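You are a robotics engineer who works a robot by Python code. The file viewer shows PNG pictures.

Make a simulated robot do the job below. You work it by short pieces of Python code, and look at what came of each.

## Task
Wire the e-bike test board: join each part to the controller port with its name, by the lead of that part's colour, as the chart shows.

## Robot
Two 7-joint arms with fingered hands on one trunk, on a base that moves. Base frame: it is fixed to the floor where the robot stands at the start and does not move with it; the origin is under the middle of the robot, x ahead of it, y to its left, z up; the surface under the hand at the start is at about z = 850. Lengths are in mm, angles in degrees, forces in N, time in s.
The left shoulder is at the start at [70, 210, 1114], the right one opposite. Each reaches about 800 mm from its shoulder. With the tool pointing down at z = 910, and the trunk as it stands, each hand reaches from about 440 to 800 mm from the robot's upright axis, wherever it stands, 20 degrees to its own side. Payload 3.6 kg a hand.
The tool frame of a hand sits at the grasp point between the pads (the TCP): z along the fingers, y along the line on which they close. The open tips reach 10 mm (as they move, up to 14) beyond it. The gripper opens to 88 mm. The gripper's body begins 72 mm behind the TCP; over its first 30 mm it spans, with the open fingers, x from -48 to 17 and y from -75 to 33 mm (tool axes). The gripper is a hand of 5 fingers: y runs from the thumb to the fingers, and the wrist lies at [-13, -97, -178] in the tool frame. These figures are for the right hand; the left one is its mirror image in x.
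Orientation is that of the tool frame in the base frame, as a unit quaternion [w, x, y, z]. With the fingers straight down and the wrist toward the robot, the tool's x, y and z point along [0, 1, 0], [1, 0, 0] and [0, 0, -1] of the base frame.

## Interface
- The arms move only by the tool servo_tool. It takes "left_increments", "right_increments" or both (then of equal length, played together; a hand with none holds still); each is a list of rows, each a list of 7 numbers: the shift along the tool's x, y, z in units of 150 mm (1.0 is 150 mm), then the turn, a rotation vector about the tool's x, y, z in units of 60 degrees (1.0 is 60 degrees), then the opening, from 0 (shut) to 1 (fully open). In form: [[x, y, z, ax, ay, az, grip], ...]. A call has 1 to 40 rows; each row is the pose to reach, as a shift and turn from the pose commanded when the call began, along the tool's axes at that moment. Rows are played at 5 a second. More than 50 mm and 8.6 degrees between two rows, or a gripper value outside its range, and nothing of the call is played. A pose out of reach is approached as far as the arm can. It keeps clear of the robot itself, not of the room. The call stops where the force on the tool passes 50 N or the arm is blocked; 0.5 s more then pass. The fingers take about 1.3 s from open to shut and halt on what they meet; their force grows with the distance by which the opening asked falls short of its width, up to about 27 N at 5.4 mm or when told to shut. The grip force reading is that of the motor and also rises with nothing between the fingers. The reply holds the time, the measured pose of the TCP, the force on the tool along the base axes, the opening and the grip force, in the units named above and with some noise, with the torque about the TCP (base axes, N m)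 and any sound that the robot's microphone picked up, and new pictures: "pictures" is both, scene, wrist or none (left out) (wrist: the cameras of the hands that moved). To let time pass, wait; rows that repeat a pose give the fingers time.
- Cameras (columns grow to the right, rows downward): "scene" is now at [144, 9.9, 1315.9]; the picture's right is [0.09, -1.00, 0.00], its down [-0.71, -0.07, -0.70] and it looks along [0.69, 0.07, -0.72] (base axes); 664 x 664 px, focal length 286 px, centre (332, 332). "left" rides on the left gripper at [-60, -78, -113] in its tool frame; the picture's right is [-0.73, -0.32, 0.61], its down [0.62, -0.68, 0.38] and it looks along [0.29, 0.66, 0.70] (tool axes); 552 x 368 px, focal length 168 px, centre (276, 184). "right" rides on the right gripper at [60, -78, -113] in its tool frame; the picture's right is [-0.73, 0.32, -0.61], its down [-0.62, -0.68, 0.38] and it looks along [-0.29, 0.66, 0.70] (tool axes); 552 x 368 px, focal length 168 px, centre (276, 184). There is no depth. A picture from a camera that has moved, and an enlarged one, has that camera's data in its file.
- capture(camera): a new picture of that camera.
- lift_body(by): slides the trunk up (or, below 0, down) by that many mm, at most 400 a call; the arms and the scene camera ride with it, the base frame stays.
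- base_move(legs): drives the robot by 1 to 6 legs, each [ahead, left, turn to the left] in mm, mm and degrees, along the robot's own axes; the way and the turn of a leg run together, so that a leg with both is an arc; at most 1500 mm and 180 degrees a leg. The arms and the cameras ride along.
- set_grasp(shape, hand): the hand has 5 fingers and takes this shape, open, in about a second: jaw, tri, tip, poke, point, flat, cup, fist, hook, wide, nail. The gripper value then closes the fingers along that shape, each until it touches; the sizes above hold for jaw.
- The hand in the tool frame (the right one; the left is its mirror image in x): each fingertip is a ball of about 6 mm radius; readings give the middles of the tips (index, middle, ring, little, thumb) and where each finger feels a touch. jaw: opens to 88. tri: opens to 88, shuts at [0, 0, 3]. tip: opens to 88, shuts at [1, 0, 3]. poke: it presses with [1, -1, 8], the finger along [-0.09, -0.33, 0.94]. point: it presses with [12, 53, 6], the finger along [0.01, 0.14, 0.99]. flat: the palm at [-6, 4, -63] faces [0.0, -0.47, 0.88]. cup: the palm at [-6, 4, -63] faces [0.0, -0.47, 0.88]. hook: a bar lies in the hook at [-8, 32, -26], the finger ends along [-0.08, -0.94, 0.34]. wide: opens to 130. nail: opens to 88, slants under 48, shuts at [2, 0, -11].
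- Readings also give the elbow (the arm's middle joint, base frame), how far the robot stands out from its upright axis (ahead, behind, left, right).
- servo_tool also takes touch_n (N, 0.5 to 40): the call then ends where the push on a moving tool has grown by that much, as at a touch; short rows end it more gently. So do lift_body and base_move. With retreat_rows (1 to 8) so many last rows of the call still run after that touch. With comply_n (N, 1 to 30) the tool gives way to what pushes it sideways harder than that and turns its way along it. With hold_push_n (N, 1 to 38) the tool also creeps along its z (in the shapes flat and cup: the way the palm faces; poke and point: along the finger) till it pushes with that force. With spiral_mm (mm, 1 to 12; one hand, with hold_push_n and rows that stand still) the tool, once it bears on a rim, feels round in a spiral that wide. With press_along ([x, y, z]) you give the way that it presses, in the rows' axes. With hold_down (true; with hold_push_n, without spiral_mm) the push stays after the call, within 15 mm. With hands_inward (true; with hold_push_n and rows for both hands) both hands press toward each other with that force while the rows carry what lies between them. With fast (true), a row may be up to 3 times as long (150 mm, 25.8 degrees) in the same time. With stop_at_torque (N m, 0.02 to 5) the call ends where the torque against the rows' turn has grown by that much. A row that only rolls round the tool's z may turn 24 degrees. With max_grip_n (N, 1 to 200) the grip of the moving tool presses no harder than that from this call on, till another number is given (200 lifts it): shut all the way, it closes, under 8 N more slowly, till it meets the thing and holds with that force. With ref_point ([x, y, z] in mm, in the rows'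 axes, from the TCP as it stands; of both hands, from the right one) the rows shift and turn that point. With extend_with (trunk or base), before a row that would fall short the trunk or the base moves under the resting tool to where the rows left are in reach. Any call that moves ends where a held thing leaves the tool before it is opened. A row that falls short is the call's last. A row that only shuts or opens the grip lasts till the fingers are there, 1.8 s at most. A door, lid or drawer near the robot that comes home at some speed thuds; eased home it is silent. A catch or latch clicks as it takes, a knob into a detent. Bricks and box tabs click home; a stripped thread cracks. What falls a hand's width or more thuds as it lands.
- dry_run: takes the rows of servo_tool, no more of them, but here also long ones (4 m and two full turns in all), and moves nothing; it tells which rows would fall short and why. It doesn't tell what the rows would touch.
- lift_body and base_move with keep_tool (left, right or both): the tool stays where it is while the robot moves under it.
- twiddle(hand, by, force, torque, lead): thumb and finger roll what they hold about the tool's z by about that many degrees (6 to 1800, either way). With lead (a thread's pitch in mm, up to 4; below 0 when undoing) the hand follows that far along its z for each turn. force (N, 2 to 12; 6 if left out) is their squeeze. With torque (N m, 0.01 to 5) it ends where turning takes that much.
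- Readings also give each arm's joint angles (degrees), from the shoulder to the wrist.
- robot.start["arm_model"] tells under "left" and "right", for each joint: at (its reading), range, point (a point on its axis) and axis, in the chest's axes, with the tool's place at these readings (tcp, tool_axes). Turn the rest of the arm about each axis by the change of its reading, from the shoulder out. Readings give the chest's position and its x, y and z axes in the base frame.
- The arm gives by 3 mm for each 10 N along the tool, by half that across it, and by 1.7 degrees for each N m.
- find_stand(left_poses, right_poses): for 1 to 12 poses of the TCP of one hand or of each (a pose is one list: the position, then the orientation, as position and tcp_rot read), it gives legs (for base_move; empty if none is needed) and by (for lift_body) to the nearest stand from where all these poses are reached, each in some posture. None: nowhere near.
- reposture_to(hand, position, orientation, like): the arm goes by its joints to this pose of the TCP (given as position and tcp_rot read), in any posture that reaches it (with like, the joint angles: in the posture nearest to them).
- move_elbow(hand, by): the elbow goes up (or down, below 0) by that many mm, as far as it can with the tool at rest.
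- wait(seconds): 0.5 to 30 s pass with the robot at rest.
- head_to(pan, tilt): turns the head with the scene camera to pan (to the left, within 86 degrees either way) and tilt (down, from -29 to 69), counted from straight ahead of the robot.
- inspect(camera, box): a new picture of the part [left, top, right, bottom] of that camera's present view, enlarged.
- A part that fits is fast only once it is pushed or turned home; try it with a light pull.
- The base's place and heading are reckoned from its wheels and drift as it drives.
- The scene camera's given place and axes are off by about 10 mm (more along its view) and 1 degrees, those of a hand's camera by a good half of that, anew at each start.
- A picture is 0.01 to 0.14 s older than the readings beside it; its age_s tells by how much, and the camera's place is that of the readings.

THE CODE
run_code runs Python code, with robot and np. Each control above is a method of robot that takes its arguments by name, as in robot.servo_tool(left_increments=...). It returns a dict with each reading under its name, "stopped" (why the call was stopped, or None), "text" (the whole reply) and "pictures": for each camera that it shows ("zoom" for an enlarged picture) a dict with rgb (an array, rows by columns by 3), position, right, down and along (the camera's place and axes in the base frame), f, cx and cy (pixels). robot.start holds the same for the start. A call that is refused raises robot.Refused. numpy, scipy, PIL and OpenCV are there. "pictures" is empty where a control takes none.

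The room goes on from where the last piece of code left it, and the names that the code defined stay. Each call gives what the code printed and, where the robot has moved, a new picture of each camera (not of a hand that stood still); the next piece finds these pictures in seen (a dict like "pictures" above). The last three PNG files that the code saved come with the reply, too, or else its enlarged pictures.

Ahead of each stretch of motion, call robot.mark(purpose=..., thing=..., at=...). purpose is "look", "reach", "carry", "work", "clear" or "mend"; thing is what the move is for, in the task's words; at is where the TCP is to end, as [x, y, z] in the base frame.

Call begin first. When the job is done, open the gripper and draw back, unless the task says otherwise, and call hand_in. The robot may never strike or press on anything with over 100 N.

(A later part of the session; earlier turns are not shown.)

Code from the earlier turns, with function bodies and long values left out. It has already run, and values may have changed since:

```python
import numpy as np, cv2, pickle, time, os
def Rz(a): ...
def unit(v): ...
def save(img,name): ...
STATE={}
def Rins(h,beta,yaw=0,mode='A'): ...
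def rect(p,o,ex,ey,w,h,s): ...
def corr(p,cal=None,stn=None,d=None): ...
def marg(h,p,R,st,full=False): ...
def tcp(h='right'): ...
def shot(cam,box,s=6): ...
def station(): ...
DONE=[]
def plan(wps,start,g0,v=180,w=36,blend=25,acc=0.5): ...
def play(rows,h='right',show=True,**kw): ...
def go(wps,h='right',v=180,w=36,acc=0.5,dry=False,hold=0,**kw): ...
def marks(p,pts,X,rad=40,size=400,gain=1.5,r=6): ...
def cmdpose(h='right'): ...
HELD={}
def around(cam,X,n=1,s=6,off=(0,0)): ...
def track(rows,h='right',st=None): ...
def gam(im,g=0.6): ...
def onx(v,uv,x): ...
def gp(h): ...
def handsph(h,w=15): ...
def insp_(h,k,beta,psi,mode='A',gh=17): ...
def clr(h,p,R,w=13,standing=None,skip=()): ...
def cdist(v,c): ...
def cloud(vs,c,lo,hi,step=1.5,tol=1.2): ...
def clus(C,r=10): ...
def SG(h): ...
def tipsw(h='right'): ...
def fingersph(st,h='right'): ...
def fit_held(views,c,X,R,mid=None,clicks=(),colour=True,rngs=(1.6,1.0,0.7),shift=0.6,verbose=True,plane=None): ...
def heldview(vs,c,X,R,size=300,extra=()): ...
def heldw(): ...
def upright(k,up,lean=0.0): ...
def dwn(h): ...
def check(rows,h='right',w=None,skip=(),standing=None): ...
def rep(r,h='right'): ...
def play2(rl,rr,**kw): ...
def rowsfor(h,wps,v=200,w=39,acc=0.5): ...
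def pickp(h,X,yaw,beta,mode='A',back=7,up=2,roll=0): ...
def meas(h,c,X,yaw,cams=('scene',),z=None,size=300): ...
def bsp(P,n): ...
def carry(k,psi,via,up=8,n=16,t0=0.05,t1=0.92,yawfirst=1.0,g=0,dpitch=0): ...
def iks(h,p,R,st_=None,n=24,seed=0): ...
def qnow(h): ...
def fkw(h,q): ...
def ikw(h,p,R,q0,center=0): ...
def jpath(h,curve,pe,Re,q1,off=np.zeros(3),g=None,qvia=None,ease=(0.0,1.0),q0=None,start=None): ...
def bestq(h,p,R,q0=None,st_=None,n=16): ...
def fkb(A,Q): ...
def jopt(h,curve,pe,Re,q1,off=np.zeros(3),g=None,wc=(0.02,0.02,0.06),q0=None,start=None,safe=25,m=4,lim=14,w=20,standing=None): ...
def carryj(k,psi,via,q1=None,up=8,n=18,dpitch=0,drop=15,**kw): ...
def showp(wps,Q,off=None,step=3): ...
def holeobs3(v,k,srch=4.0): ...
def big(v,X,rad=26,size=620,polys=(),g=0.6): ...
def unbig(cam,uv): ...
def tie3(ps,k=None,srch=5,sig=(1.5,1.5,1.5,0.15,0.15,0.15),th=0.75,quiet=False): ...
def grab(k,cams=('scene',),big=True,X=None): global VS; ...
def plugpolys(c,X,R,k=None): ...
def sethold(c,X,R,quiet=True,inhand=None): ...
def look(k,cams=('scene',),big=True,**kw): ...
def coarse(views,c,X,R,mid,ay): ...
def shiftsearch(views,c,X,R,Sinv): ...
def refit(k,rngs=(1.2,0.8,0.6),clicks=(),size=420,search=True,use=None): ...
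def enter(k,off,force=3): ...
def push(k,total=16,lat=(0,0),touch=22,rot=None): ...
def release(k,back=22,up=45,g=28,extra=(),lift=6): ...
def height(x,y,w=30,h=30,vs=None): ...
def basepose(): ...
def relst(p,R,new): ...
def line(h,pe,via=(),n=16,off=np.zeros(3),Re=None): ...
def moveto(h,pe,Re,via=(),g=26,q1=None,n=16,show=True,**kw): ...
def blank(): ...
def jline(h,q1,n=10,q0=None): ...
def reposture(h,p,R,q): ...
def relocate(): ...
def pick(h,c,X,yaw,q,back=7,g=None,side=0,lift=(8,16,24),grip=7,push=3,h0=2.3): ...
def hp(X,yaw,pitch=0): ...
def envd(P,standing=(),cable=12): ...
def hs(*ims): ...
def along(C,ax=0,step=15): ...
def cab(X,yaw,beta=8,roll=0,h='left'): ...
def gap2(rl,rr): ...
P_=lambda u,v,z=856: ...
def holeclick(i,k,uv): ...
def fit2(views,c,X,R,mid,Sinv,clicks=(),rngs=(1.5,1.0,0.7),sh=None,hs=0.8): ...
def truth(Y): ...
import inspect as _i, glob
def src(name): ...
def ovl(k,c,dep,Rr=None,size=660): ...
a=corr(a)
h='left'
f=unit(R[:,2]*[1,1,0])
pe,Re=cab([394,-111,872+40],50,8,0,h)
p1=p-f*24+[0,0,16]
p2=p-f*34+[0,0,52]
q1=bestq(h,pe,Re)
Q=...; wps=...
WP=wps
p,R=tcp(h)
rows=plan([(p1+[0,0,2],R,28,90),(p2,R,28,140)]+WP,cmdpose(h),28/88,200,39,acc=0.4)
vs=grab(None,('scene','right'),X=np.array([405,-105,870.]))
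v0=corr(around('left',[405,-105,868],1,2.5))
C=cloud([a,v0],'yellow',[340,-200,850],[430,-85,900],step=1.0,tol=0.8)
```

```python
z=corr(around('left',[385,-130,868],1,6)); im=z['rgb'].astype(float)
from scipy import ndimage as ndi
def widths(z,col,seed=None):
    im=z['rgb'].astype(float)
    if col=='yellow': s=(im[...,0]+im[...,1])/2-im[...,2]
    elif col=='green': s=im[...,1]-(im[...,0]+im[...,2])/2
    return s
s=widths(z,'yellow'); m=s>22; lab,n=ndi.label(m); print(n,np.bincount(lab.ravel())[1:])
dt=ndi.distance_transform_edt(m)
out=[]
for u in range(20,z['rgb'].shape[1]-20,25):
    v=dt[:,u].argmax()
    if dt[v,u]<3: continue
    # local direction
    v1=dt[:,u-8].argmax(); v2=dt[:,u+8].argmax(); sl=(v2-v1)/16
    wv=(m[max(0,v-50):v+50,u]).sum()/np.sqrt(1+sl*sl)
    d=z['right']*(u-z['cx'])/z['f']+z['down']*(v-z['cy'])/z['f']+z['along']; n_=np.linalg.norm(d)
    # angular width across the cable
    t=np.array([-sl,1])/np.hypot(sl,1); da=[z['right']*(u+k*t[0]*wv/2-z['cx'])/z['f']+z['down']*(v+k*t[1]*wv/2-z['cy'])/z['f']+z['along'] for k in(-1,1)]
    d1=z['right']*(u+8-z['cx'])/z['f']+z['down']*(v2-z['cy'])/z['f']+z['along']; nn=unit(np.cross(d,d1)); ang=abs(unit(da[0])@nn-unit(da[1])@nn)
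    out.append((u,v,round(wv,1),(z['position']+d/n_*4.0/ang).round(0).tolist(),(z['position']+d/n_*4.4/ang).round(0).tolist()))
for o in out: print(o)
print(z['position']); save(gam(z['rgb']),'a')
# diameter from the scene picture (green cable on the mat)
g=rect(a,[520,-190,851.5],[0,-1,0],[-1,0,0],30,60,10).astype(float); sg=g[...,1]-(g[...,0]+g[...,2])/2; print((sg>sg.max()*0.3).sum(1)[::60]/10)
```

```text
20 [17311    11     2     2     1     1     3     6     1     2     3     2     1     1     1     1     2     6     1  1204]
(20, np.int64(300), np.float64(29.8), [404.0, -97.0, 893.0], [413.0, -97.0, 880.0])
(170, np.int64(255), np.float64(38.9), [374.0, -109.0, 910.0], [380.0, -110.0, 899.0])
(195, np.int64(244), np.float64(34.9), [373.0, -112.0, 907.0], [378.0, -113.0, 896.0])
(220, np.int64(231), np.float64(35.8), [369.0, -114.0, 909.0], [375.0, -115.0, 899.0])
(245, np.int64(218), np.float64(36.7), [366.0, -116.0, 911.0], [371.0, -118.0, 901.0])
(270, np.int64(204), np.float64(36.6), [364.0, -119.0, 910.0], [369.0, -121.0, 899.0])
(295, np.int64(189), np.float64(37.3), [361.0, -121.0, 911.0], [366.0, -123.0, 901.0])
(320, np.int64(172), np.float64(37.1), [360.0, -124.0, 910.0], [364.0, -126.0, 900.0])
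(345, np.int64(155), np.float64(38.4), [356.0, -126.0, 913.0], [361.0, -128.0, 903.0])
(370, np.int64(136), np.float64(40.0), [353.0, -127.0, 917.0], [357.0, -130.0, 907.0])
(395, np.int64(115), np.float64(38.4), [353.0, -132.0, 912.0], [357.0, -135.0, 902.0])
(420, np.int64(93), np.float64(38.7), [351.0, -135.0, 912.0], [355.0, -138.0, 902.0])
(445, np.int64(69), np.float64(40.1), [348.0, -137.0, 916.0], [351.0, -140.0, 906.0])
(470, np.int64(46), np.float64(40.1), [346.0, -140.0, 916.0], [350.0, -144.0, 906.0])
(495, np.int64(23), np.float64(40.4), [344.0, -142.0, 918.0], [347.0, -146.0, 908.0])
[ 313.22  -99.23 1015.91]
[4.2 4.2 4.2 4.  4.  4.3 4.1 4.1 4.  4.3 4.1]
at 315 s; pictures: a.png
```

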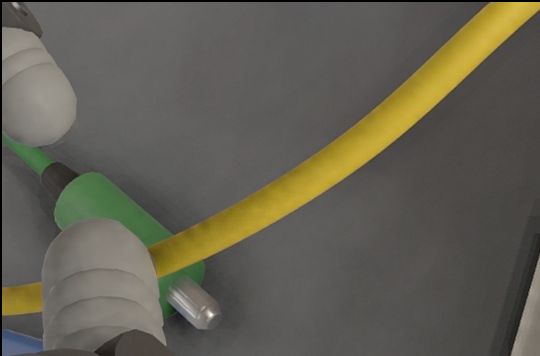

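```python
def chroma(im,col):
    im=im.astype(float); s=im.sum(-1)+1e-6
    return {'yellow':(im[...,0]+im[...,1])/2-im[...,2],'green':im[...,1]-(im[...,0]+im[...,2])/2,'blue':im[...,2]-(im[...,0]+im[...,1])/2}[col]
def wid(z,X,yaw,col,L=6):
    X=np.array(X,float); d=unit(X-z['position']); t=Rz(yaw)@[1,0,0]; n=unit(np.cross(d,t)); t2=np.cross(n,d)
    g=chroma(rect(z,X,n,t2,16,L,20),col); o=[]
    for row in g[::10]:
        m=row>row.max()*0.3; idx=np.where(m)[0]; o.append(((idx[-1]-idx[0]+1)/20,((idx[-1]+idx[0])/2-160)/20))
    o=np.array(o); return o[:,0].mean().round(2),o[:,1].mean().round(2),np.polyfit(np.arange(len(o))*0.5,o[:,1],1)[0].round(2)
print('green on mat',wid(a,[480,-191,851.5],0,'green'),wid(a,[520,-190,851.5],0,'green'),'blue',wid(a,[480,-42,851.5],0,'blue'))
for X,yw in (([378,-113,897],45),([365,-126,899],50),([355,-138,902],55)):
    print(X,'scene',wid(a,X,yw,'yellow'),'left',wid(z,X,yw,'yellow'))
z2=corr(around('left',[450,-190,851.5],1,6)); print('green left',wid(z2,[453,-190,851.5],0,'green'))
blank()
```

```text
green on mat (np.float64(4.09), np.float64(1.82), np.float64(0.06)) (np.float64(4.3), np.float64(5.0), np.float64(0.29)) blue (np.float64(4.06), np.float64(0.8), np.float64(-0.18))
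[378, -113, 897] scene (np.float64(4.45), np.float64(-0.26), np.float64(-0.1)) left (np.float64(4.34), np.float64(0.04), np.float64(0.04))
[365, -126, 899] scene (np.float64(4.45), np.float64(1.24), np.float64(-0.11)) left (np.float64(4.34), np.float64(-0.28), np.float64(-0.02))
[355, -138, 902] scene (np.float64(4.41), np.float64(1.86), np.float64(-0.12)) left (np.float64(4.36), np.float64(-0.23), np.float64(-0.09))
green left (np.float64(4.03), np.float64(1.93), np.float64(0.04))
at 315 s; pictures: a.png
```

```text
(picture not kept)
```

```python
pe,Re=cab([389,-103.5,893+8],42,8,0,h); print(pe,tcp(h)[0])
robot.mark(purpose='reach',thing='yellow lead, by its cable near the free plug',at=[float(x) for x in pe-[0,0,8]])
go([(pe,Re,16)],h,v=60,w=25,acc=0.2)
HELD['h']=h; vs=grab(None,(),X=np.array([389,-104,893.])); z3=vs[0]
C=cloud([a,z,z3],'yellow',[355,-135,865],[415,-90,915],step=0.7,tol=0.3); print(len(C)); print(along(C,1,4))
print(tipsw(h),z3['position'],[truth(x)[0] for x in tipsw(h)])
save(gam(z3['rgb']),'a')
```

```text
[ 390.43 -104.23  889.31] [ 391.29 -113.22  900.7 ]
t 316.2 stop  | p [ 392.1 -102.7  889.1] F [0.2, 0.3, 0.2] w 15.8 g 0.0 q [78, 30, -100, 108, 49, -48, 57]
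left tie [ 1.61 -1.06  0.55 -0.02 -0.02  0.01] n 2  bad {}
0
Traceback (most recent call last):
  File "code204", line 5, in <module>
    C=cloud([a,z,z3],'yellow',[355,-135,865],[415,-90,915],step=0.7,tol=0.3); print(len(C)); print(along(C,1,4))
                                                                                                   ~~~~~^^^^^^^
  File "code172", line 5, in along
    for a in np.arange(C[:,ax].min(),C[:,ax].max(),step):
                       ~~~~~~~~~~~^^
ValueError: zero-size array to reduction operation minimum which has no identity
at 316 s; pictures: scene, left, 2279_zoom.png, 2280_zoom.png, 2281_zoom.png
```

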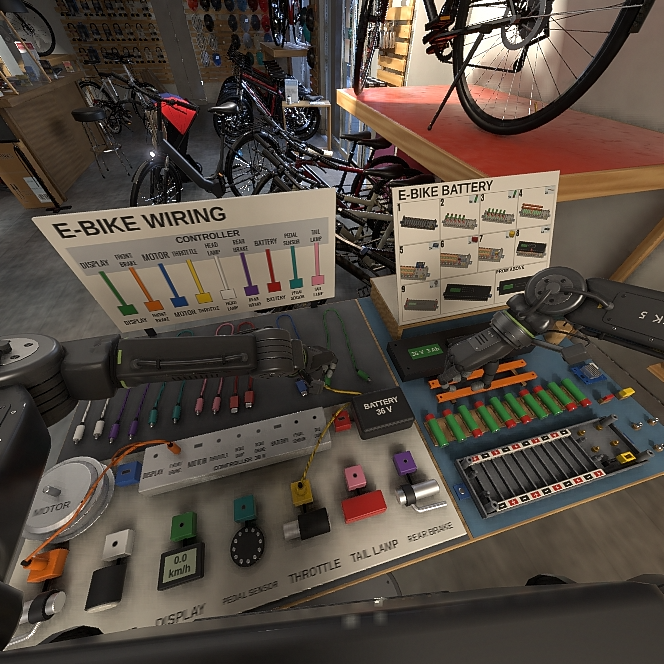

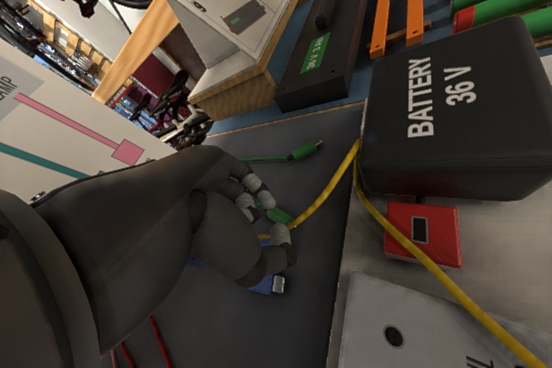

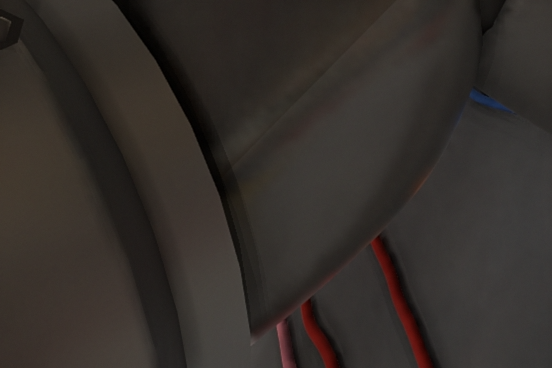

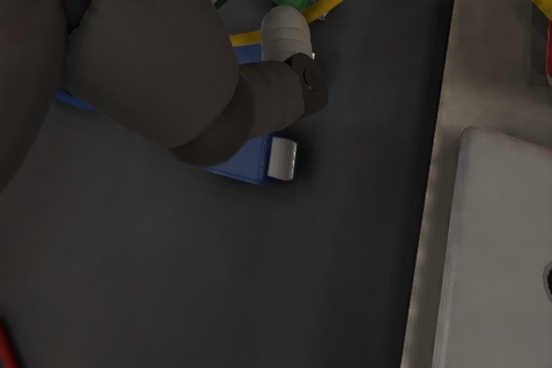

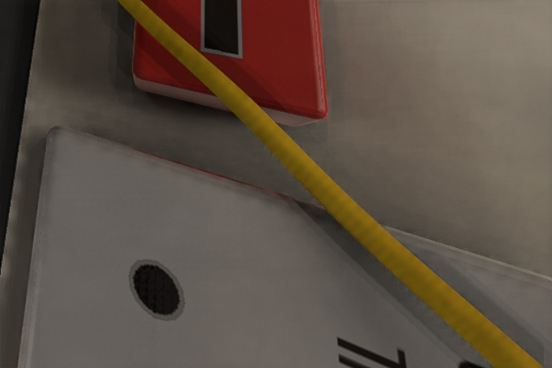

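```python
print(tipsw(h),z3['position'],[truth(x)[0] for x in tipsw(h)])
for X,yw in (([378,-113,897],45),([365,-126,899],50)):
    X=np.array(X,float); d=unit(X-z['position'])
    for s_ in (-10,0,10,20,30):
        Y=X+d*s_; print(Y.round(0),'old',wid(z,Y,yw,'yellow')[:2],'new',wid(z3,Y,yw,'yellow')[:2],'scene',wid(a,Y,yw,'yellow')[:2])
T_=[truth(x)[0] for x in tipsw(h)]
save(marks(z3,T_+[np.array([389,-103.5,893.])],np.array([385,-107,893.]),rad=35,size=700),'a')
```

```text
[[ 401.7  -113.8   899.87]
 [ 382.    -92.52  900.16]] [ 316.15  -81.22 1004.64] [array([ 401.31, -115.27,  901.82]), array([381.61, -93.99, 902.09])]
[ 373. -112.  906.] old (np.float64(4.03), np.float64(0.04)) new (np.float64(0.76), np.float64(-7.64)) scene (np.float64(4.38), np.float64(-0.87))
[ 378. -113.  897.] old (np.float64(4.34), np.float64(0.04)) new (np.float64(1.28), np.float64(-7.38)) scene (np.float64(4.45), np.float64(-0.26))
[ 383. -114.  888.] old (np.float64(4.67), np.float64(0.05)) new (np.float64(1.81), np.float64(-7.12)) scene (np.float64(4.53), np.float64(0.35))
[ 388. -115.  880.] old (np.float64(4.98), np.float64(0.05)) new (np.float64(2.35), np.float64(-6.85)) scene (np.float64(4.59), np.float64(0.97))
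[ 392. -116.  871.] old (np.float64(5.3), np.float64(0.05)) new (np.float64(2.91), np.float64(-6.57)) scene (np.float64(4.67), np.float64(1.58))
[ 361. -124.  908.] old (np.float64(4.01), np.float64(-0.26)) new (np.float64(2.26), np.float64(-6.75)) scene (np.float64(4.37), np.float64(0.44))
[ 365. -126.  899.] old (np.float64(4.34), np.float64(-0.28)) new (np.float64(2.86), np.float64(-6.59)) scene (np.float64(4.45), np.float64(1.24))
[ 369. -128.  890.] old (np.float64(4.68), np.float64(-0.31)) new (np.float64(3.33), np.float64(-6.36)) scene (np.float64(4.52), np.float64(2.04))
[ 373. -130.  881.] old (np.float64(5.01), np.float64(-0.33)) new (np.float64(3.82), np.float64(-6.12)) scene (np.float64(4.59), np.float64(2.84))
[ 377. -132.  872.] old (np.float64(5.35), np.float64(-0.36)) new (np.float64(4.31), np.float64(-5.87)) scene (np.float64(4.65), np.float64(3.65))
at 316 s; pictures: a.png
```

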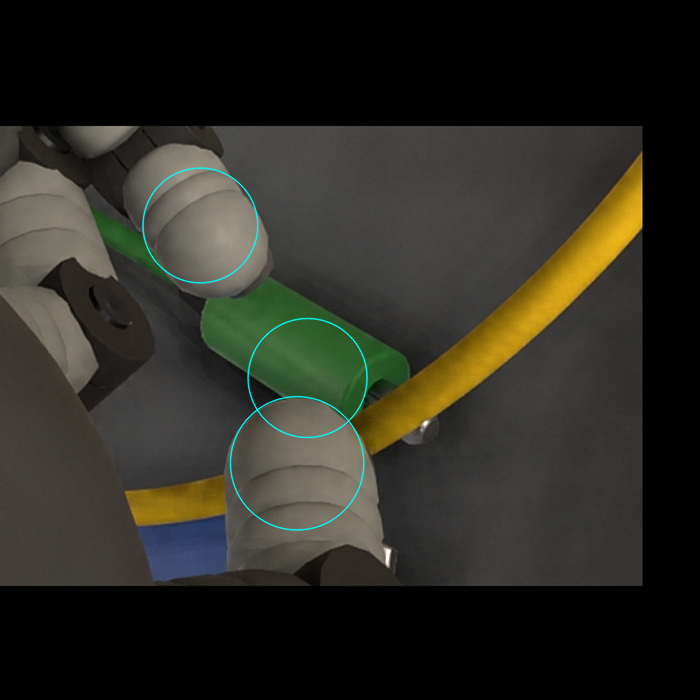

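```python
vs=grab(None,('scene',),X=np.array([385,-104,893.])); z3,a2=vs
C=cloud([a2,z3],'yellow',[345,-135,865],[425,-80,925],step=1,tol=0.6); print(len(C)); 
def ray(z,uv): return unit(z['right']*(uv[0]-z['cx'])/z['f']+z['down']*(uv[1]-z['cy'])/z['f']+z['along'])
def cablepts(z,col,D=4.3,step=25,th=0.3):
    s=chroma(z['rgb'],col); m=s>np.percentile(s[s>12],80)*th; m=ndi.binary_opening(m,iterations=2); dt=ndi.distance_transform_edt(m); sk=(dt>=ndi.maximum_filter(dt,5)-0.3)&(dt>4); P=np.argwhere(sk); out=[]
    while len(P):
        i=dt[P[:,0],P[:,1]].argmax(); v,u=P[i]; near=np.argwhere(m); near=near[np.hypot(*(near-[v,u]).T)<dt[v,u]*3]; w_,V=np.linalg.eigh(np.cov(near.T)); t=V[:,1][::-1]
        P=P[np.hypot(*(P-[v,u]).T)>step]
        d=ray(z,(u,v)); n=unit(np.cross(d,ray(z,np.array([u,v])+t*5))); t2=np.cross(n,d); g=chroma(rect(z,z['position']+d*130,n,t2,14,2,20),col); o=[]
        for row in g[::8]: idx=np.where(row>row.max()*th)[0]; o.append(((idx[-1]-idx[0]+1)/20,((idx[-1]+idx[0])/2-140)/20))
        o=np.array(o)
        if w_[1]>5*w_[0] and o[:,0].std()<0.2: out.append(z['position']+(d*130+n*o[:,1].mean())*D/o[:,0].mean())
    return np.array(sorted(out,key=lambda x:x[1]))
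print(cablepts(z3,'yellow').round(0).tolist()); print(cablepts(z,'yellow').round(0).tolist())
save(hs(marks(a2,T_,np.array([385,-107,893.]),rad=45,size=700),gam(z3['rgb'])),'a')
```

```text
left tie [ 1.62 -1.06  0.57 -0.02 -0.02  0.01] n 2  bad {}
scene tie [ 1.25  0.08 -0.24 -0.01  0.12  0.01] n 17  bad {}
12561
[[358.0, -124.0, 896.0], [361.0, -122.0, 894.0], [363.0, -120.0, 893.0], [365.0, -118.0, 892.0], [367.0, -115.0, 892.0], [370.0, -112.0, 890.0], [373.0, -110.0, 889.0], [375.0, -107.0, 890.0], [377.0, -105.0, 889.0], [418.0, -90.0, 871.0]]
[[348.0, -148.0, 904.0], [350.0, -145.0, 904.0], [351.0, -142.0, 904.0], [353.0, -139.0, 904.0], [355.0, -136.0, 902.0], [357.0, -134.0, 903.0], [359.0, -131.0, 902.0], [362.0, -128.0, 901.0], [364.0, -126.0, 900.0], [367.0, -123.0, 899.0], [369.0, -121.0, 899.0], [372.0, -118.0, 898.0], [374.0, -116.0, 898.0], [377.0, -114.0, 898.0]]
at 316 s; pictures: a.png
```

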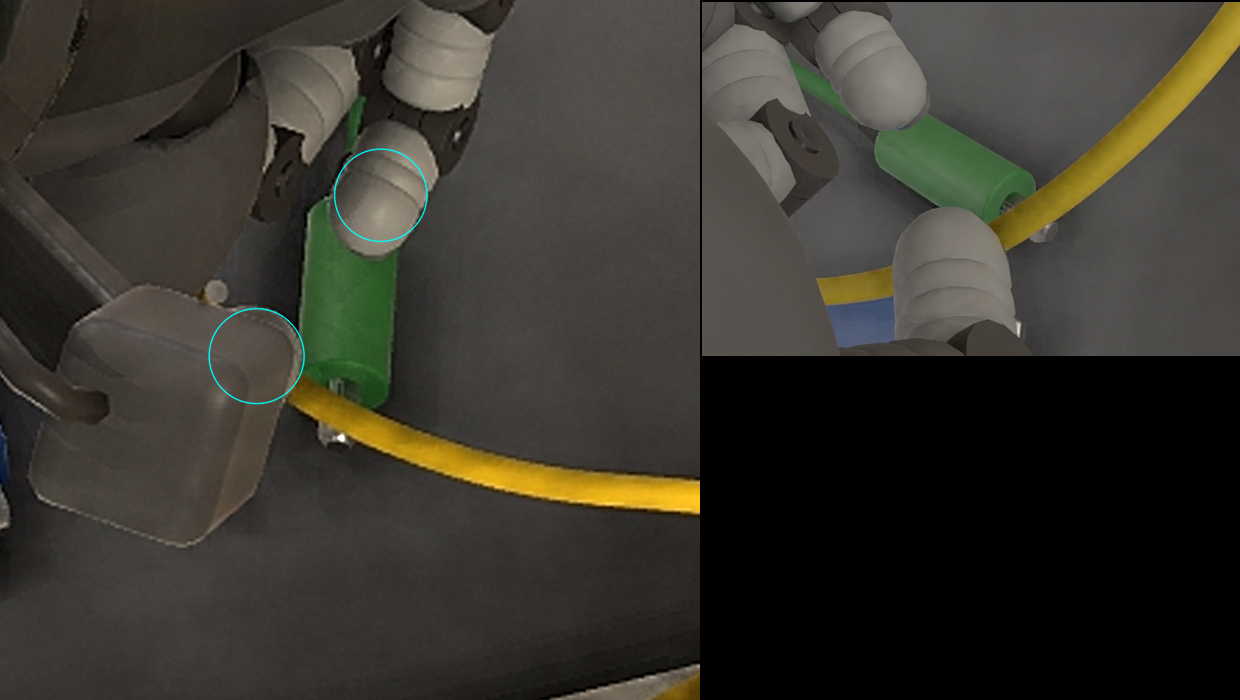

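```python
p,R=tcp(h); robot.mark(purpose='mend',thing='yellow cable under the thumb',at=[float(x) for x in p+[-3,3.3,9]])
play([(p+[-1,1,5],R,18/88),(p+[-3,3.3,9],R,18/88)],h)
vs=grab(None,('scene',),X=np.array([385,-104,898.])); z3,a2=vs
T_=[truth(x)[0] for x in tipsw(h)]; print(T_)
print(cablepts(z3,'yellow',4.05).round(0).tolist())
save(hs(marks(a2,T_,np.array([385,-107,893.]),rad=45,size=600),marks(z3,T_,np.array([385,-107,898.]),rad=35,size=600)),'a')
```

```text
t 317.1 stop  | p [ 388.  -100.4  897.9] F [1.0, -0.5, -1.3] w 18.3 g 0.1 q [79, 31, -100, 109, 50, -49, 57]
left tie [ 2.09  0.24  0.28  0.   -0.03  0.  ] n 2  bad {}
scene tie [ 1.18  0.02 -0.24 -0.    0.11  0.01] n 17  bad {}
[array([ 400.32, -113.43,  909.85]), array([378.65, -89.63, 911.58])]
[[356.0, -125.0, 906.0], [358.0, -122.0, 906.0], [360.0, -120.0, 905.0], [362.0, -118.0, 903.0], [364.0, -115.0, 904.0], [369.0, -112.0, 902.0], [371.0, -109.0, 901.0], [374.0, -107.0, 901.0], [376.0, -104.0, 902.0], [380.0, -101.0, 902.0], [403.0, -92.0, 891.0], [415.0, -89.0, 886.0]]
at 317 s; pictures: scene, left, a.png
```

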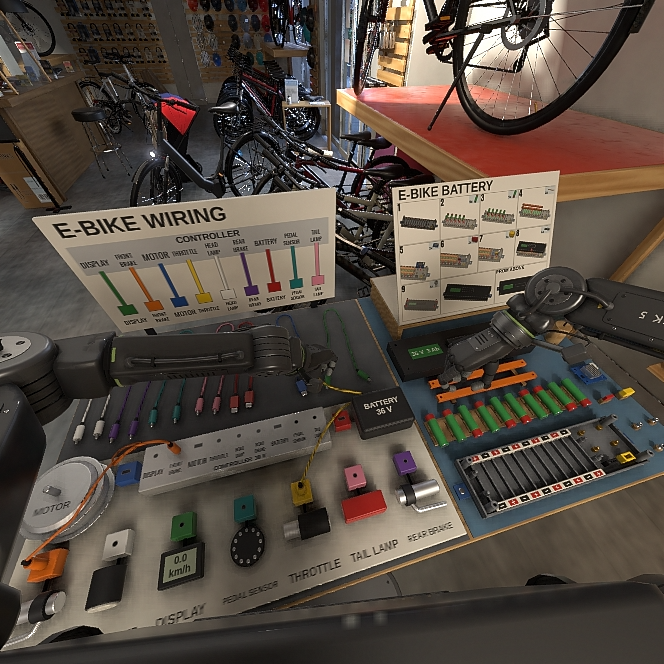

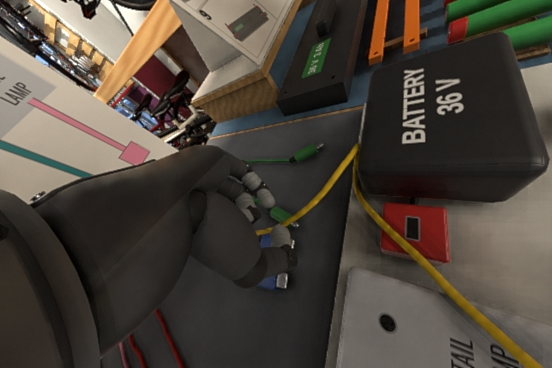

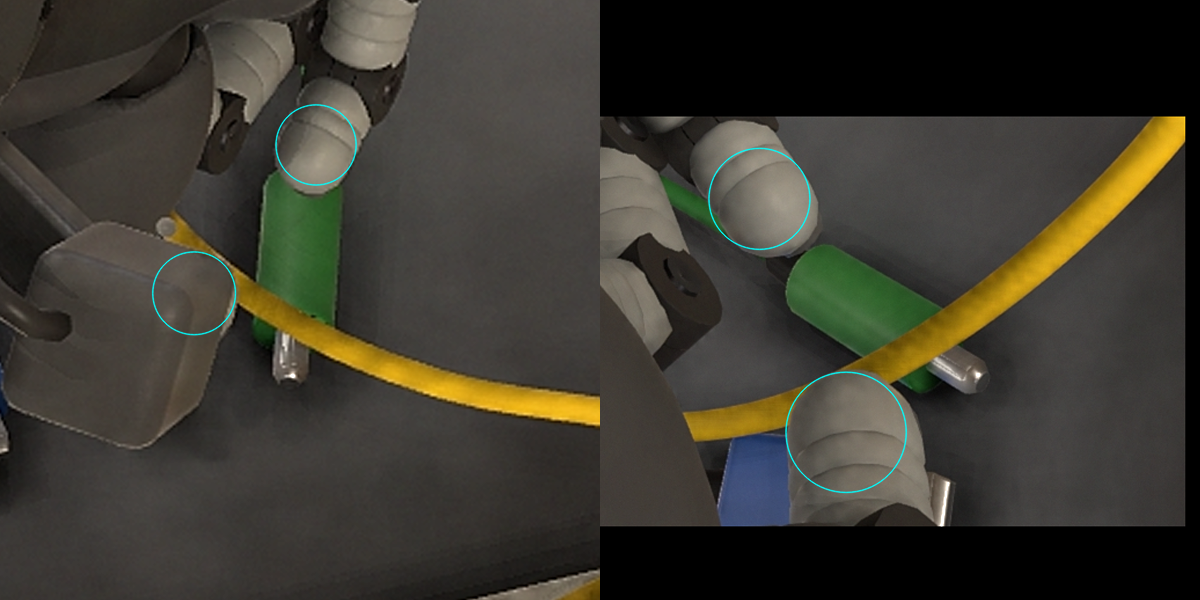

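```python
p,R=tcp(h); robot.mark(purpose='reach',thing='yellow lead, by its cable near the free plug',at=[float(x) for x in p+[-3,3.3,-10.5]])
l=np.array([-3,3.3,0]); play([(p+l+[0,0,-1],R,18/88),(p+l+[0,0,-6],R,18/88),(p+l+[0,0,-10.5],R,16/88),(p+l+[0,0,-10.5],R,0),(p+l+[0,0,-10.5],R,0)],h,max_grip_n=6)
print(STATE['left_fingertips'])
vs=grab(None,('scene',),X=np.array([385,-100,898.])); z3,a2=vs
T_=[truth(x)[0] for x in tipsw(h)]; print(T_)
print(cablepts(z3,'yellow',4.05).round(0).tolist())
save(hs(marks(a2,T_,np.array([385,-100,893.]),rad=45,size=600),marks(z3,T_,np.array([385,-100,898.]),rad=35,size=600)),'a')
```

```text
t 319.7 stop  | p [387.1 -97.6 888.1] F [-0.1, -0.3, -0.6] w 0.1 g 6.2 q [77, 32, -100, 109, 48, -48, 58]
[[-7.5, 4.3, -10.5], [7.5, -3.4, -42.5], [20.8, -6.0, -50.5], [30.0, -6.4, -55.1], [-3.7, -7.9, -10.8]]
left tie [ 1.62 -0.35  0.22 -0.02  0.06  0.13] n 3  bad {}
scene tie [ 1.16  0.08 -0.23 -0.    0.11  0.01] n 17  bad {}
[array([ 385.33, -104.45,  900.88]), array([379.88, -92.89, 900.73])]
[[362.0, -122.0, 902.0], [364.0, -120.0, 901.0], [366.0, -118.0, 900.0], [369.0, -116.0, 898.0], [370.0, -113.0, 898.0], [372.0, -111.0, 898.0], [374.0, -108.0, 898.0], [377.0, -104.0, 898.0], [381.0, -102.0, 895.0], [399.0, -90.0, 889.0], [404.0, -88.0, 887.0]]
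at 320 s; pictures: scene, left, a.png
```

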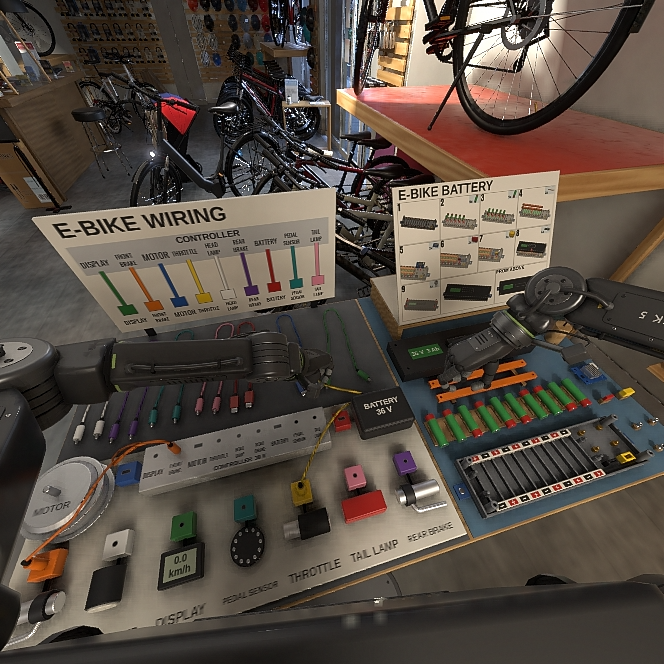

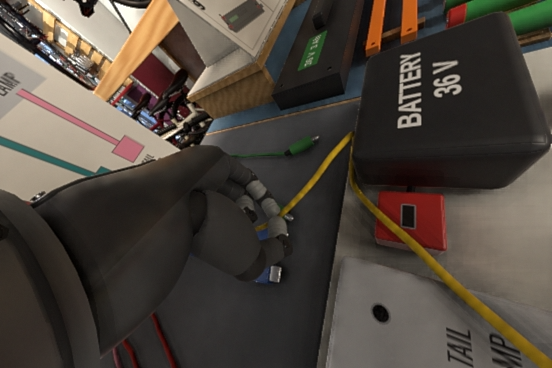

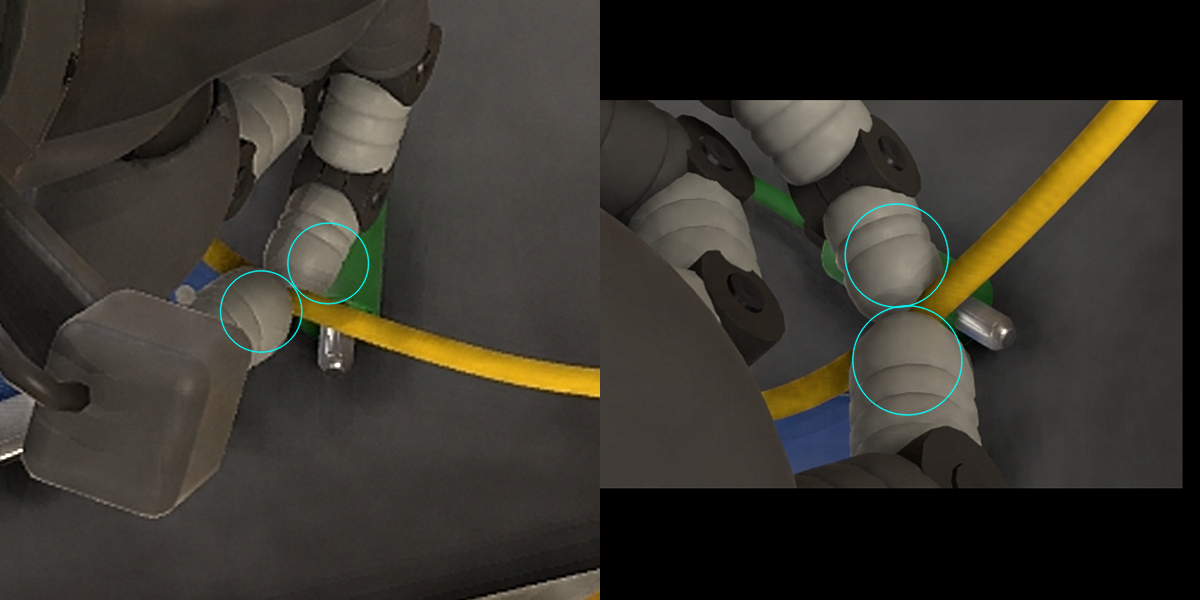

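```python
p,R=tcp(h); robot.mark(purpose='carry',thing='yellow lead, free end',at=[float(x) for x in p+[5,3,25]])
play([(p+[d*0.2,d*0.1,d],R,0) for d in (7,16,25)],h,max_grip_n=7)
print(STATE['left_fingertips'])
vs=grab(None,('scene',),X=np.array([395,-100,915.])); z3,a2=vs
T_=[truth(x)[0] for x in tipsw(h)]; print(T_)
print(cablepts(z3,'yellow',4.05).round(0).tolist())
save(hs(marks(a2,T_,np.array([400,-100,903.]),rad=60,size=600),marks(z3,T_,np.array([390,-100,918.]),rad=35,size=600)),'a')
```

```text
t 321.2 stop  | p [390.3 -94.3 913.8] F [0.2, 0.4, -0.3] w 0.1 g 6.6 q [81, 33, -100, 111, 52, -49, 57]
[[-9.1, 3.0, -10.2], [6.3, -1.6, -50.0], [22.0, -4.2, -55.5], [30.7, -5.2, -59.3], [-4.2, -8.5, -10.9]]
left tie [ 1.11 -0.77  0.14 -0.02 -0.02 -0.  ] n 2  bad {}
scene tie [ 1.18  0.04 -0.29  0.    0.11  0.01] n 17  bad {}
[array([ 386.91, -101.82,  926.68]), array([382.85, -89.98, 926.77])]
[[585.0, -131.0, 726.0], [359.0, -119.0, 931.0], [361.0, -117.0, 930.0], [363.0, -115.0, 929.0], [365.0, -112.0, 928.0], [368.0, -110.0, 928.0], [370.0, -107.0, 928.0], [372.0, -105.0, 927.0], [375.0, -101.0, 928.0], [378.0, -99.0, 926.0], [401.0, -89.0, 914.0]]
at 321 s; pictures: scene, left, a.png
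```

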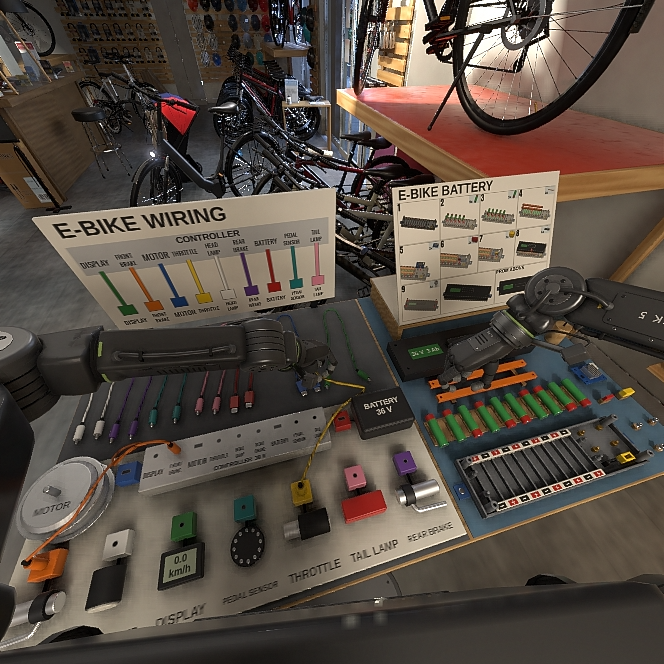

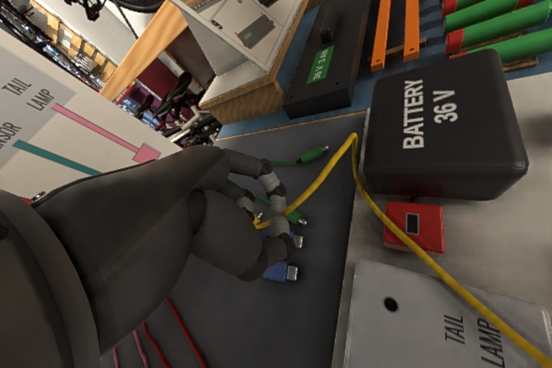

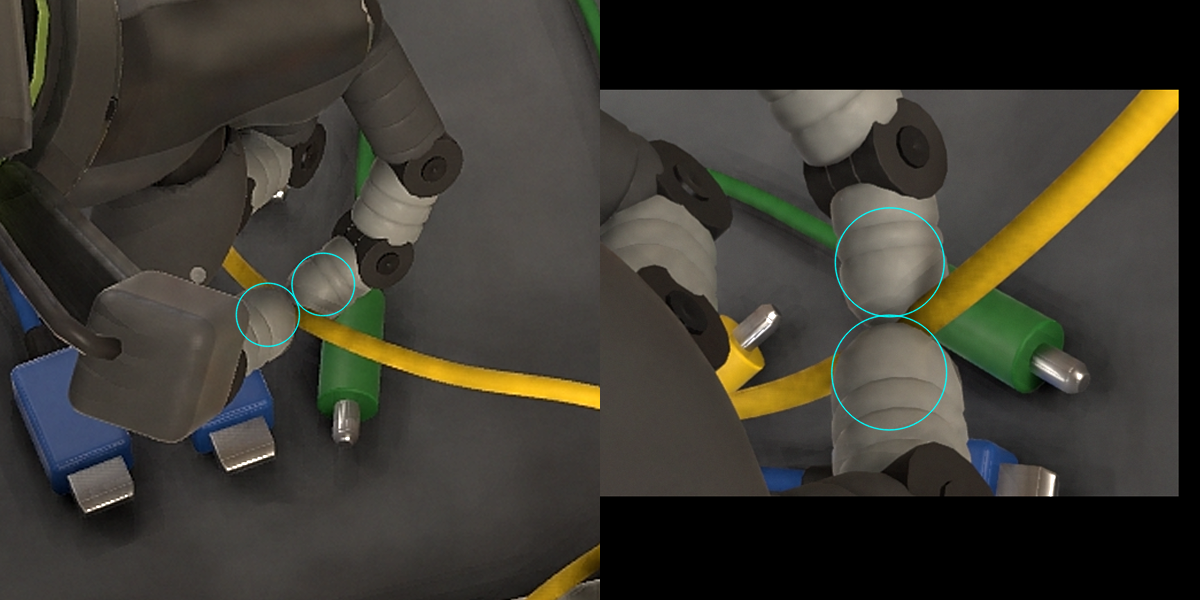

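```python
p,R=tcp(h); pe,Re=cab([262,112,1025],-2,8,0,h); print(marg(h,pe,Re,station()))
q1=bestq(h,pe,Re)
wps,Q=jopt(h,bsp([p,p+[15,5,70],p+[5,30,125],pe+[40,-70,10],pe],18),pe,Re,q1,g=0,wc=(0.1,0.1,0.15)); showp(wps,Q,np.zeros(3),3)
rows=rowsfor(h,wps,v=110); t_=track(rows,h); print(len(rows))
robot.mark(purpose='carry',thing='yellow lead, free end, to the controller',at=[float(x) for x in pe])
play(rows,h,max_grip_n=8); print(STATE['left_fingertips'])
vs=grab(None,('scene','right'),X=np.array([305,112,970.]))
v0=corr(around('left',[300,112,975],1,2.5)); v1=corr(around('scene',[290,60,950],1,3.5)); v2=corr(around('right',[290,60,950],1,4))
save(hs(gam(v0['rgb']),gam(v1['rgb']),gam(v2['rgb'])),'a')
```

```text
6
goal q [(6, [99, 78, -103, 138, 113, -56, -28]), (6, [111, 78, -115, 138, -66, 53, 150])]
   [399. -87. 967.] z [-0.1 -0.1 -1. ] [86, 36, -97, 111, 68, -48, 40]
   [ 388.  -62. 1011.] z [-0.1 -0.1 -1. ] [91, 41, -94, 113, 83, -49, 25]
   [ 357.  -22. 1026.] z [-0.2 -0.  -1. ] [94, 49, -95, 119, 96, -50, 10]
   [ 322.   21. 1024.] z [-0.2 -0.  -1. ] [96, 57, -97, 124, 107, -51, -4]
   [ 292.   64. 1020.] z [-0.2  0.  -1. ] [97, 66, -100, 130, 113, -54, -17]
   [ 263.  110. 1013.] z [-0.1  0.  -1. ] [99, 78, -103, 138, 113, -56, -28]
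track: max err 0.0 min margin 6 end q [ 91.  79. -94. 138. 112. -57. -28.] max step 7.0
17
t 325.1 stop  | p [ 264.4  111.2 1011.7] F [0.2, 0.6, -0.3] w 0.1 g 8.1 q [88, 79, -91, 138, 111, -57, -28]
[[-5.7, 4.6, -9.1], [6.3, -1.6, -50.0], [22.0, -4.2, -55.5], [30.7, -5.2, -59.3], [-3.4, -9.1, -11.1]]
left tie [ 1.57  0.58 -0.14  0.09 -0.01  0.12] n 10  bad {}
scene tie [ 0.34  0.01 -0.48  0.    0.02  0.  ] n 19  bad {}
right tie [ 1.1   0.27 -0.62 -0.02 -0.05 -0.02] n 14  bad {}
at 326 s; pictures: scene, left, a.png
```

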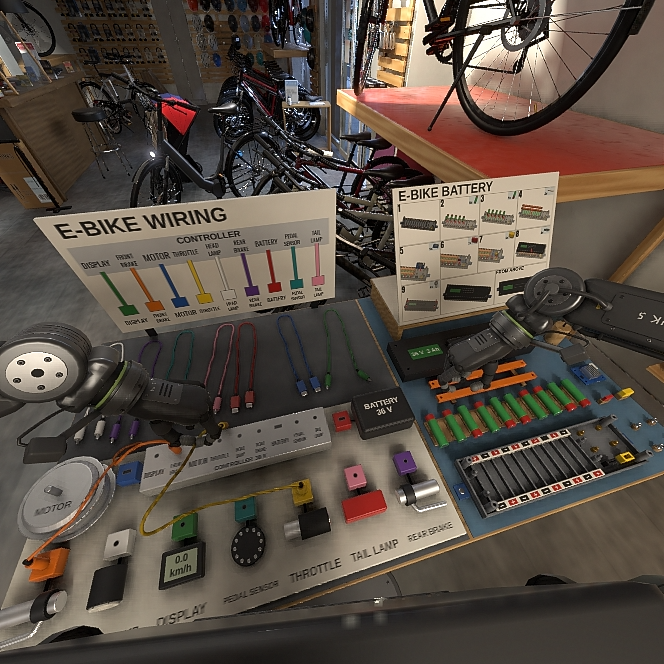

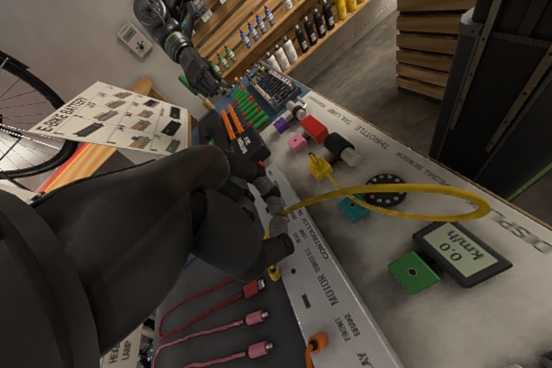

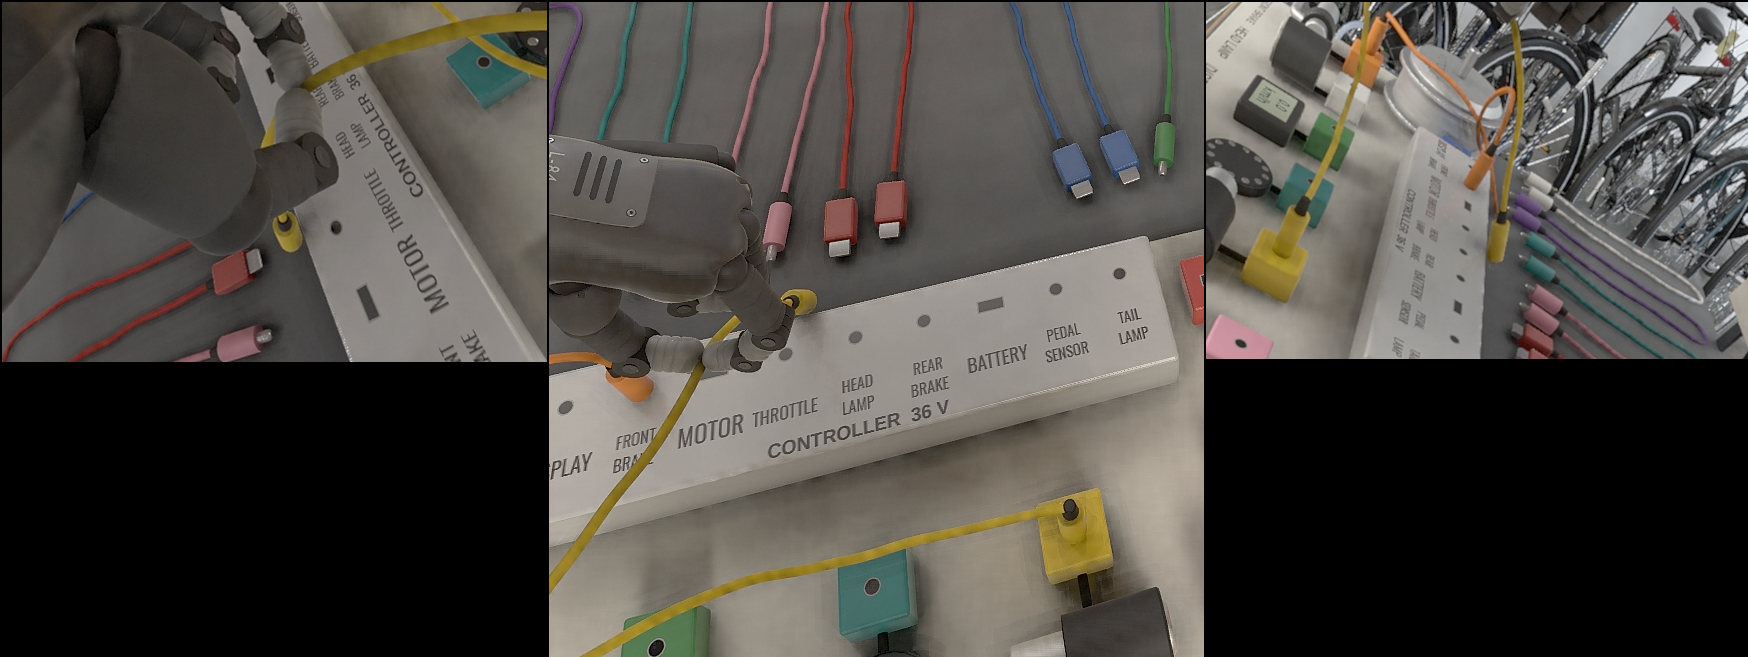

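```python
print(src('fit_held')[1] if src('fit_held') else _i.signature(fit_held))
C=cloud([v1,v2],'yellow',[290,90,890],[360,140,1000],step=1.5,tol=0.3); print(along(C,2,8))
C=cloud([v1,v2,corr(shot('left',[0,0,552,368],2))],'yellow',[80,-30,870],[270,220,1040],step=2,tol=1); print(along(C,1,20))
blank()
```

```text
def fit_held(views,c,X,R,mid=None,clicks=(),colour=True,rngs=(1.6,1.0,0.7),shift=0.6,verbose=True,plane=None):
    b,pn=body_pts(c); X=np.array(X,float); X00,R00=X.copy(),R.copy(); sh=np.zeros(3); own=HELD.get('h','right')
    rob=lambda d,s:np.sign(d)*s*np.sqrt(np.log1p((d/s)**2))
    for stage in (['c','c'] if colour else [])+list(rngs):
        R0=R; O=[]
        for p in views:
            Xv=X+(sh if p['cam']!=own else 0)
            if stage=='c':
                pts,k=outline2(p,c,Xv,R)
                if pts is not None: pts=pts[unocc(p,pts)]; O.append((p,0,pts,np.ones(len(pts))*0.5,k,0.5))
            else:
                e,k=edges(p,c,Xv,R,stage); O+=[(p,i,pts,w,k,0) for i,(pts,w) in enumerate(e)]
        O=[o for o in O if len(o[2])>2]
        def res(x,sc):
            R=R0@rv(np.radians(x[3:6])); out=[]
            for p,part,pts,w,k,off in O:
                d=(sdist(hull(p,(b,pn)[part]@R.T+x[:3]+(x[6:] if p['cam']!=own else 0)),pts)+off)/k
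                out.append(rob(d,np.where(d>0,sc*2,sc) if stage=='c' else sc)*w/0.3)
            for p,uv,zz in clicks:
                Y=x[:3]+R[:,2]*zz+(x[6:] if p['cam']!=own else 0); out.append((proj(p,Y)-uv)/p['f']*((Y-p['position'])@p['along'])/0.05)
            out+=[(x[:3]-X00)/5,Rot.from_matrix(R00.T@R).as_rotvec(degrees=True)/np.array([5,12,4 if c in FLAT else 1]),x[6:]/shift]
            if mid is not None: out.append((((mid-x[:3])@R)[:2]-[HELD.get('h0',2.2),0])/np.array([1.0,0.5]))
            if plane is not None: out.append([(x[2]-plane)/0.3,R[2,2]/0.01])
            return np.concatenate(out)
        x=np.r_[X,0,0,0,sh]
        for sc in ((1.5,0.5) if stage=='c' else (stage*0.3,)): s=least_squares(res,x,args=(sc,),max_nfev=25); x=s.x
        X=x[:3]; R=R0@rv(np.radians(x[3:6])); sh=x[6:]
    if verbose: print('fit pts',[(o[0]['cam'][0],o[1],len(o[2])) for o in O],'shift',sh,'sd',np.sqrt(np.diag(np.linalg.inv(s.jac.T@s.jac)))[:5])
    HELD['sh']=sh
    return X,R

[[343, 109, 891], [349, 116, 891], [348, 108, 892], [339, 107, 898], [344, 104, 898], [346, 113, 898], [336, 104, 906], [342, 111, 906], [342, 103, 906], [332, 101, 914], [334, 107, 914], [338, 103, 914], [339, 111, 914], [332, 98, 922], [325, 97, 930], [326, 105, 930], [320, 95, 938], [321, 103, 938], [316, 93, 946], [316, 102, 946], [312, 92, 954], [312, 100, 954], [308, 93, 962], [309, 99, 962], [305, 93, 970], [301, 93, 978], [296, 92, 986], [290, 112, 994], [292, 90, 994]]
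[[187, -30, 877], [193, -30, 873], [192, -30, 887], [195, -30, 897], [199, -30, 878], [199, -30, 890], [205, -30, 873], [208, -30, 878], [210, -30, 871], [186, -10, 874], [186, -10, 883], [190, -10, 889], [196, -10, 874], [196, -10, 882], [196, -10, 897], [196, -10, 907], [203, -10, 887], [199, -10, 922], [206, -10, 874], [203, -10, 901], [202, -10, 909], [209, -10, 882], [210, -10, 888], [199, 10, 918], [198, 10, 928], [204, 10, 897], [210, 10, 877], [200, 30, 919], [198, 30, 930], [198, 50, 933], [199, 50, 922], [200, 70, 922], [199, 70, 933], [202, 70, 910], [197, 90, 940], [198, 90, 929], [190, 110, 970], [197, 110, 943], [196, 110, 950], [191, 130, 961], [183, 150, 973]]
at 326 s; pictures: a.png
```

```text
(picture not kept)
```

```python
st=station(); pl,Rl=tcp('left')
for d in ([0,0,45],[8,0,45],[-5,0,45],[0,-10,45]):
    print(d,marg('left',pl+d,Rl,st))
Xp=np.array([335,104,957.]); Rr=Rins('right',22,80,'A'); f=unit(Rr[:,2]*[1,1,0]); pr=Xp+[0,0,6.5]-f*30-Rr@gp('right')
wr=moveto('right',pr,Rr,via=[[285,-150,1000]],g=28)
rr=rowsfor('right',wr); check(rr,'right'); t_=track(rr,'right')
rl=rowsfor('left',[(pl+[0,0,45],Rl,0)],v=40); t_=track(rl,'left'); print(len(rl),len(rr)); print(gap2(rl,rr))
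blank()
```

```text
[0, 0, 45] 7
[8, 0, 45] 8
[-5, 0, 45] 6
[0, -10, 45] 7
goal q [(23, [71, 15, -93, 83, -32, 58, 13]), (20, [65, 15, -85, 83, -41, 61, 18])]
   [ 275. -215.  989.] z [ 0.   0.2 -1. ] [95, 65, -107, 115, -43, 56, 96]
   [ 293. -114.  985.] z [ 0.2  0.5 -0.8] [85, 52, -101, 113, -36, 50, 70]
   [314. -13. 975.] z [ 0.2  0.7 -0.6] [77, 35, -96, 102, -33, 50, 41]
   [330.  86. 961.] z [ 0.2  0.9 -0.4] [71, 15, -93, 83, -32, 58, 13]
rows 17 clear [(58.7, 'ctrl', 69, 14), (58.9, 'batt', 69, 13)] | dry: every row is in reach 
track: max err 0.0 min margin 15 end q [ 67.  15. -88.  83. -38.  60.  16.] max step 7.0
track: max err 0.0 min margin 7 end q [ 94.  78. -88. 137. 118. -62. -26.] max step 1.0
8 17
hands gap 60
None
at 326 s; pictures: scene, a.png
```

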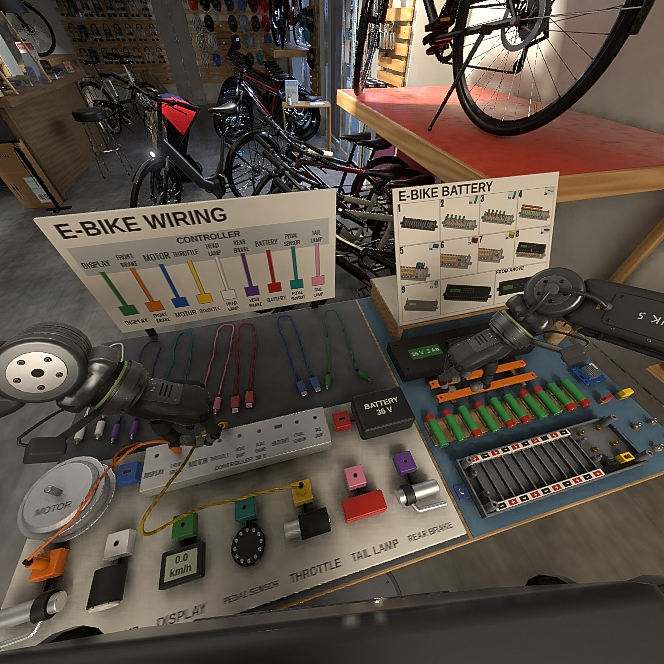

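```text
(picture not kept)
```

```python
robot.mark(purpose='reach',thing='hanging yellow plug, with the right hand',at=[float(x) for x in pr])
play2(rl,rr)
HELD['h']='right'; vs=grab('c_yellow',('scene','left'),X=Xp)
C=cloud(vs[:2],'yellow',[300,80,915],[360,140,1000],step=1,tol=0.3); print(along(C,2,8))
T_=[truth(x)[0] for x in tipsw('right')]; print(T_)
save(hs(*[marks(v,T_,Xp,rad=45,size=600) for v in vs]),'a')
```

```text
t 331.3 stop  | p [ 263.   110.6 1055.1] F [-0.3, 0.1, -0.5] w 0.1 g 8.4 q [93, 78, -85, 138, 118, -63, -24]
t 331.3 stop  | p [328.8  85.3 960.2] F [-0.6, 0.1, 0.7] w 27.5 g 0.1 q [66, 16, -87, 85, -39, 60, 17]
right tie [ 1.22 -0.72  1.09  0.08  0.   -0.  ] n 2  bad {}
scene tie [ 0.35 -0.02 -0.41 -0.    0.03  0.  ] n 18  bad {}
left tie [2.74 0.6  0.94 0.07 0.02 0.07] n 12 hole bad {}
[[307, 112, 922], [310, 106, 922], [305, 111, 929], [309, 106, 929], [303, 108, 937], [305, 115, 937], [310, 106, 937], [302, 104, 945], [304, 112, 945], [309, 110, 945], [303, 107, 961], [300, 104, 977]]
[array([310.45,  75.92, 964.21]), array([348.6 ,  68.85, 965.24])]
at 334 s; pictures: scene, right, left, a.png
```

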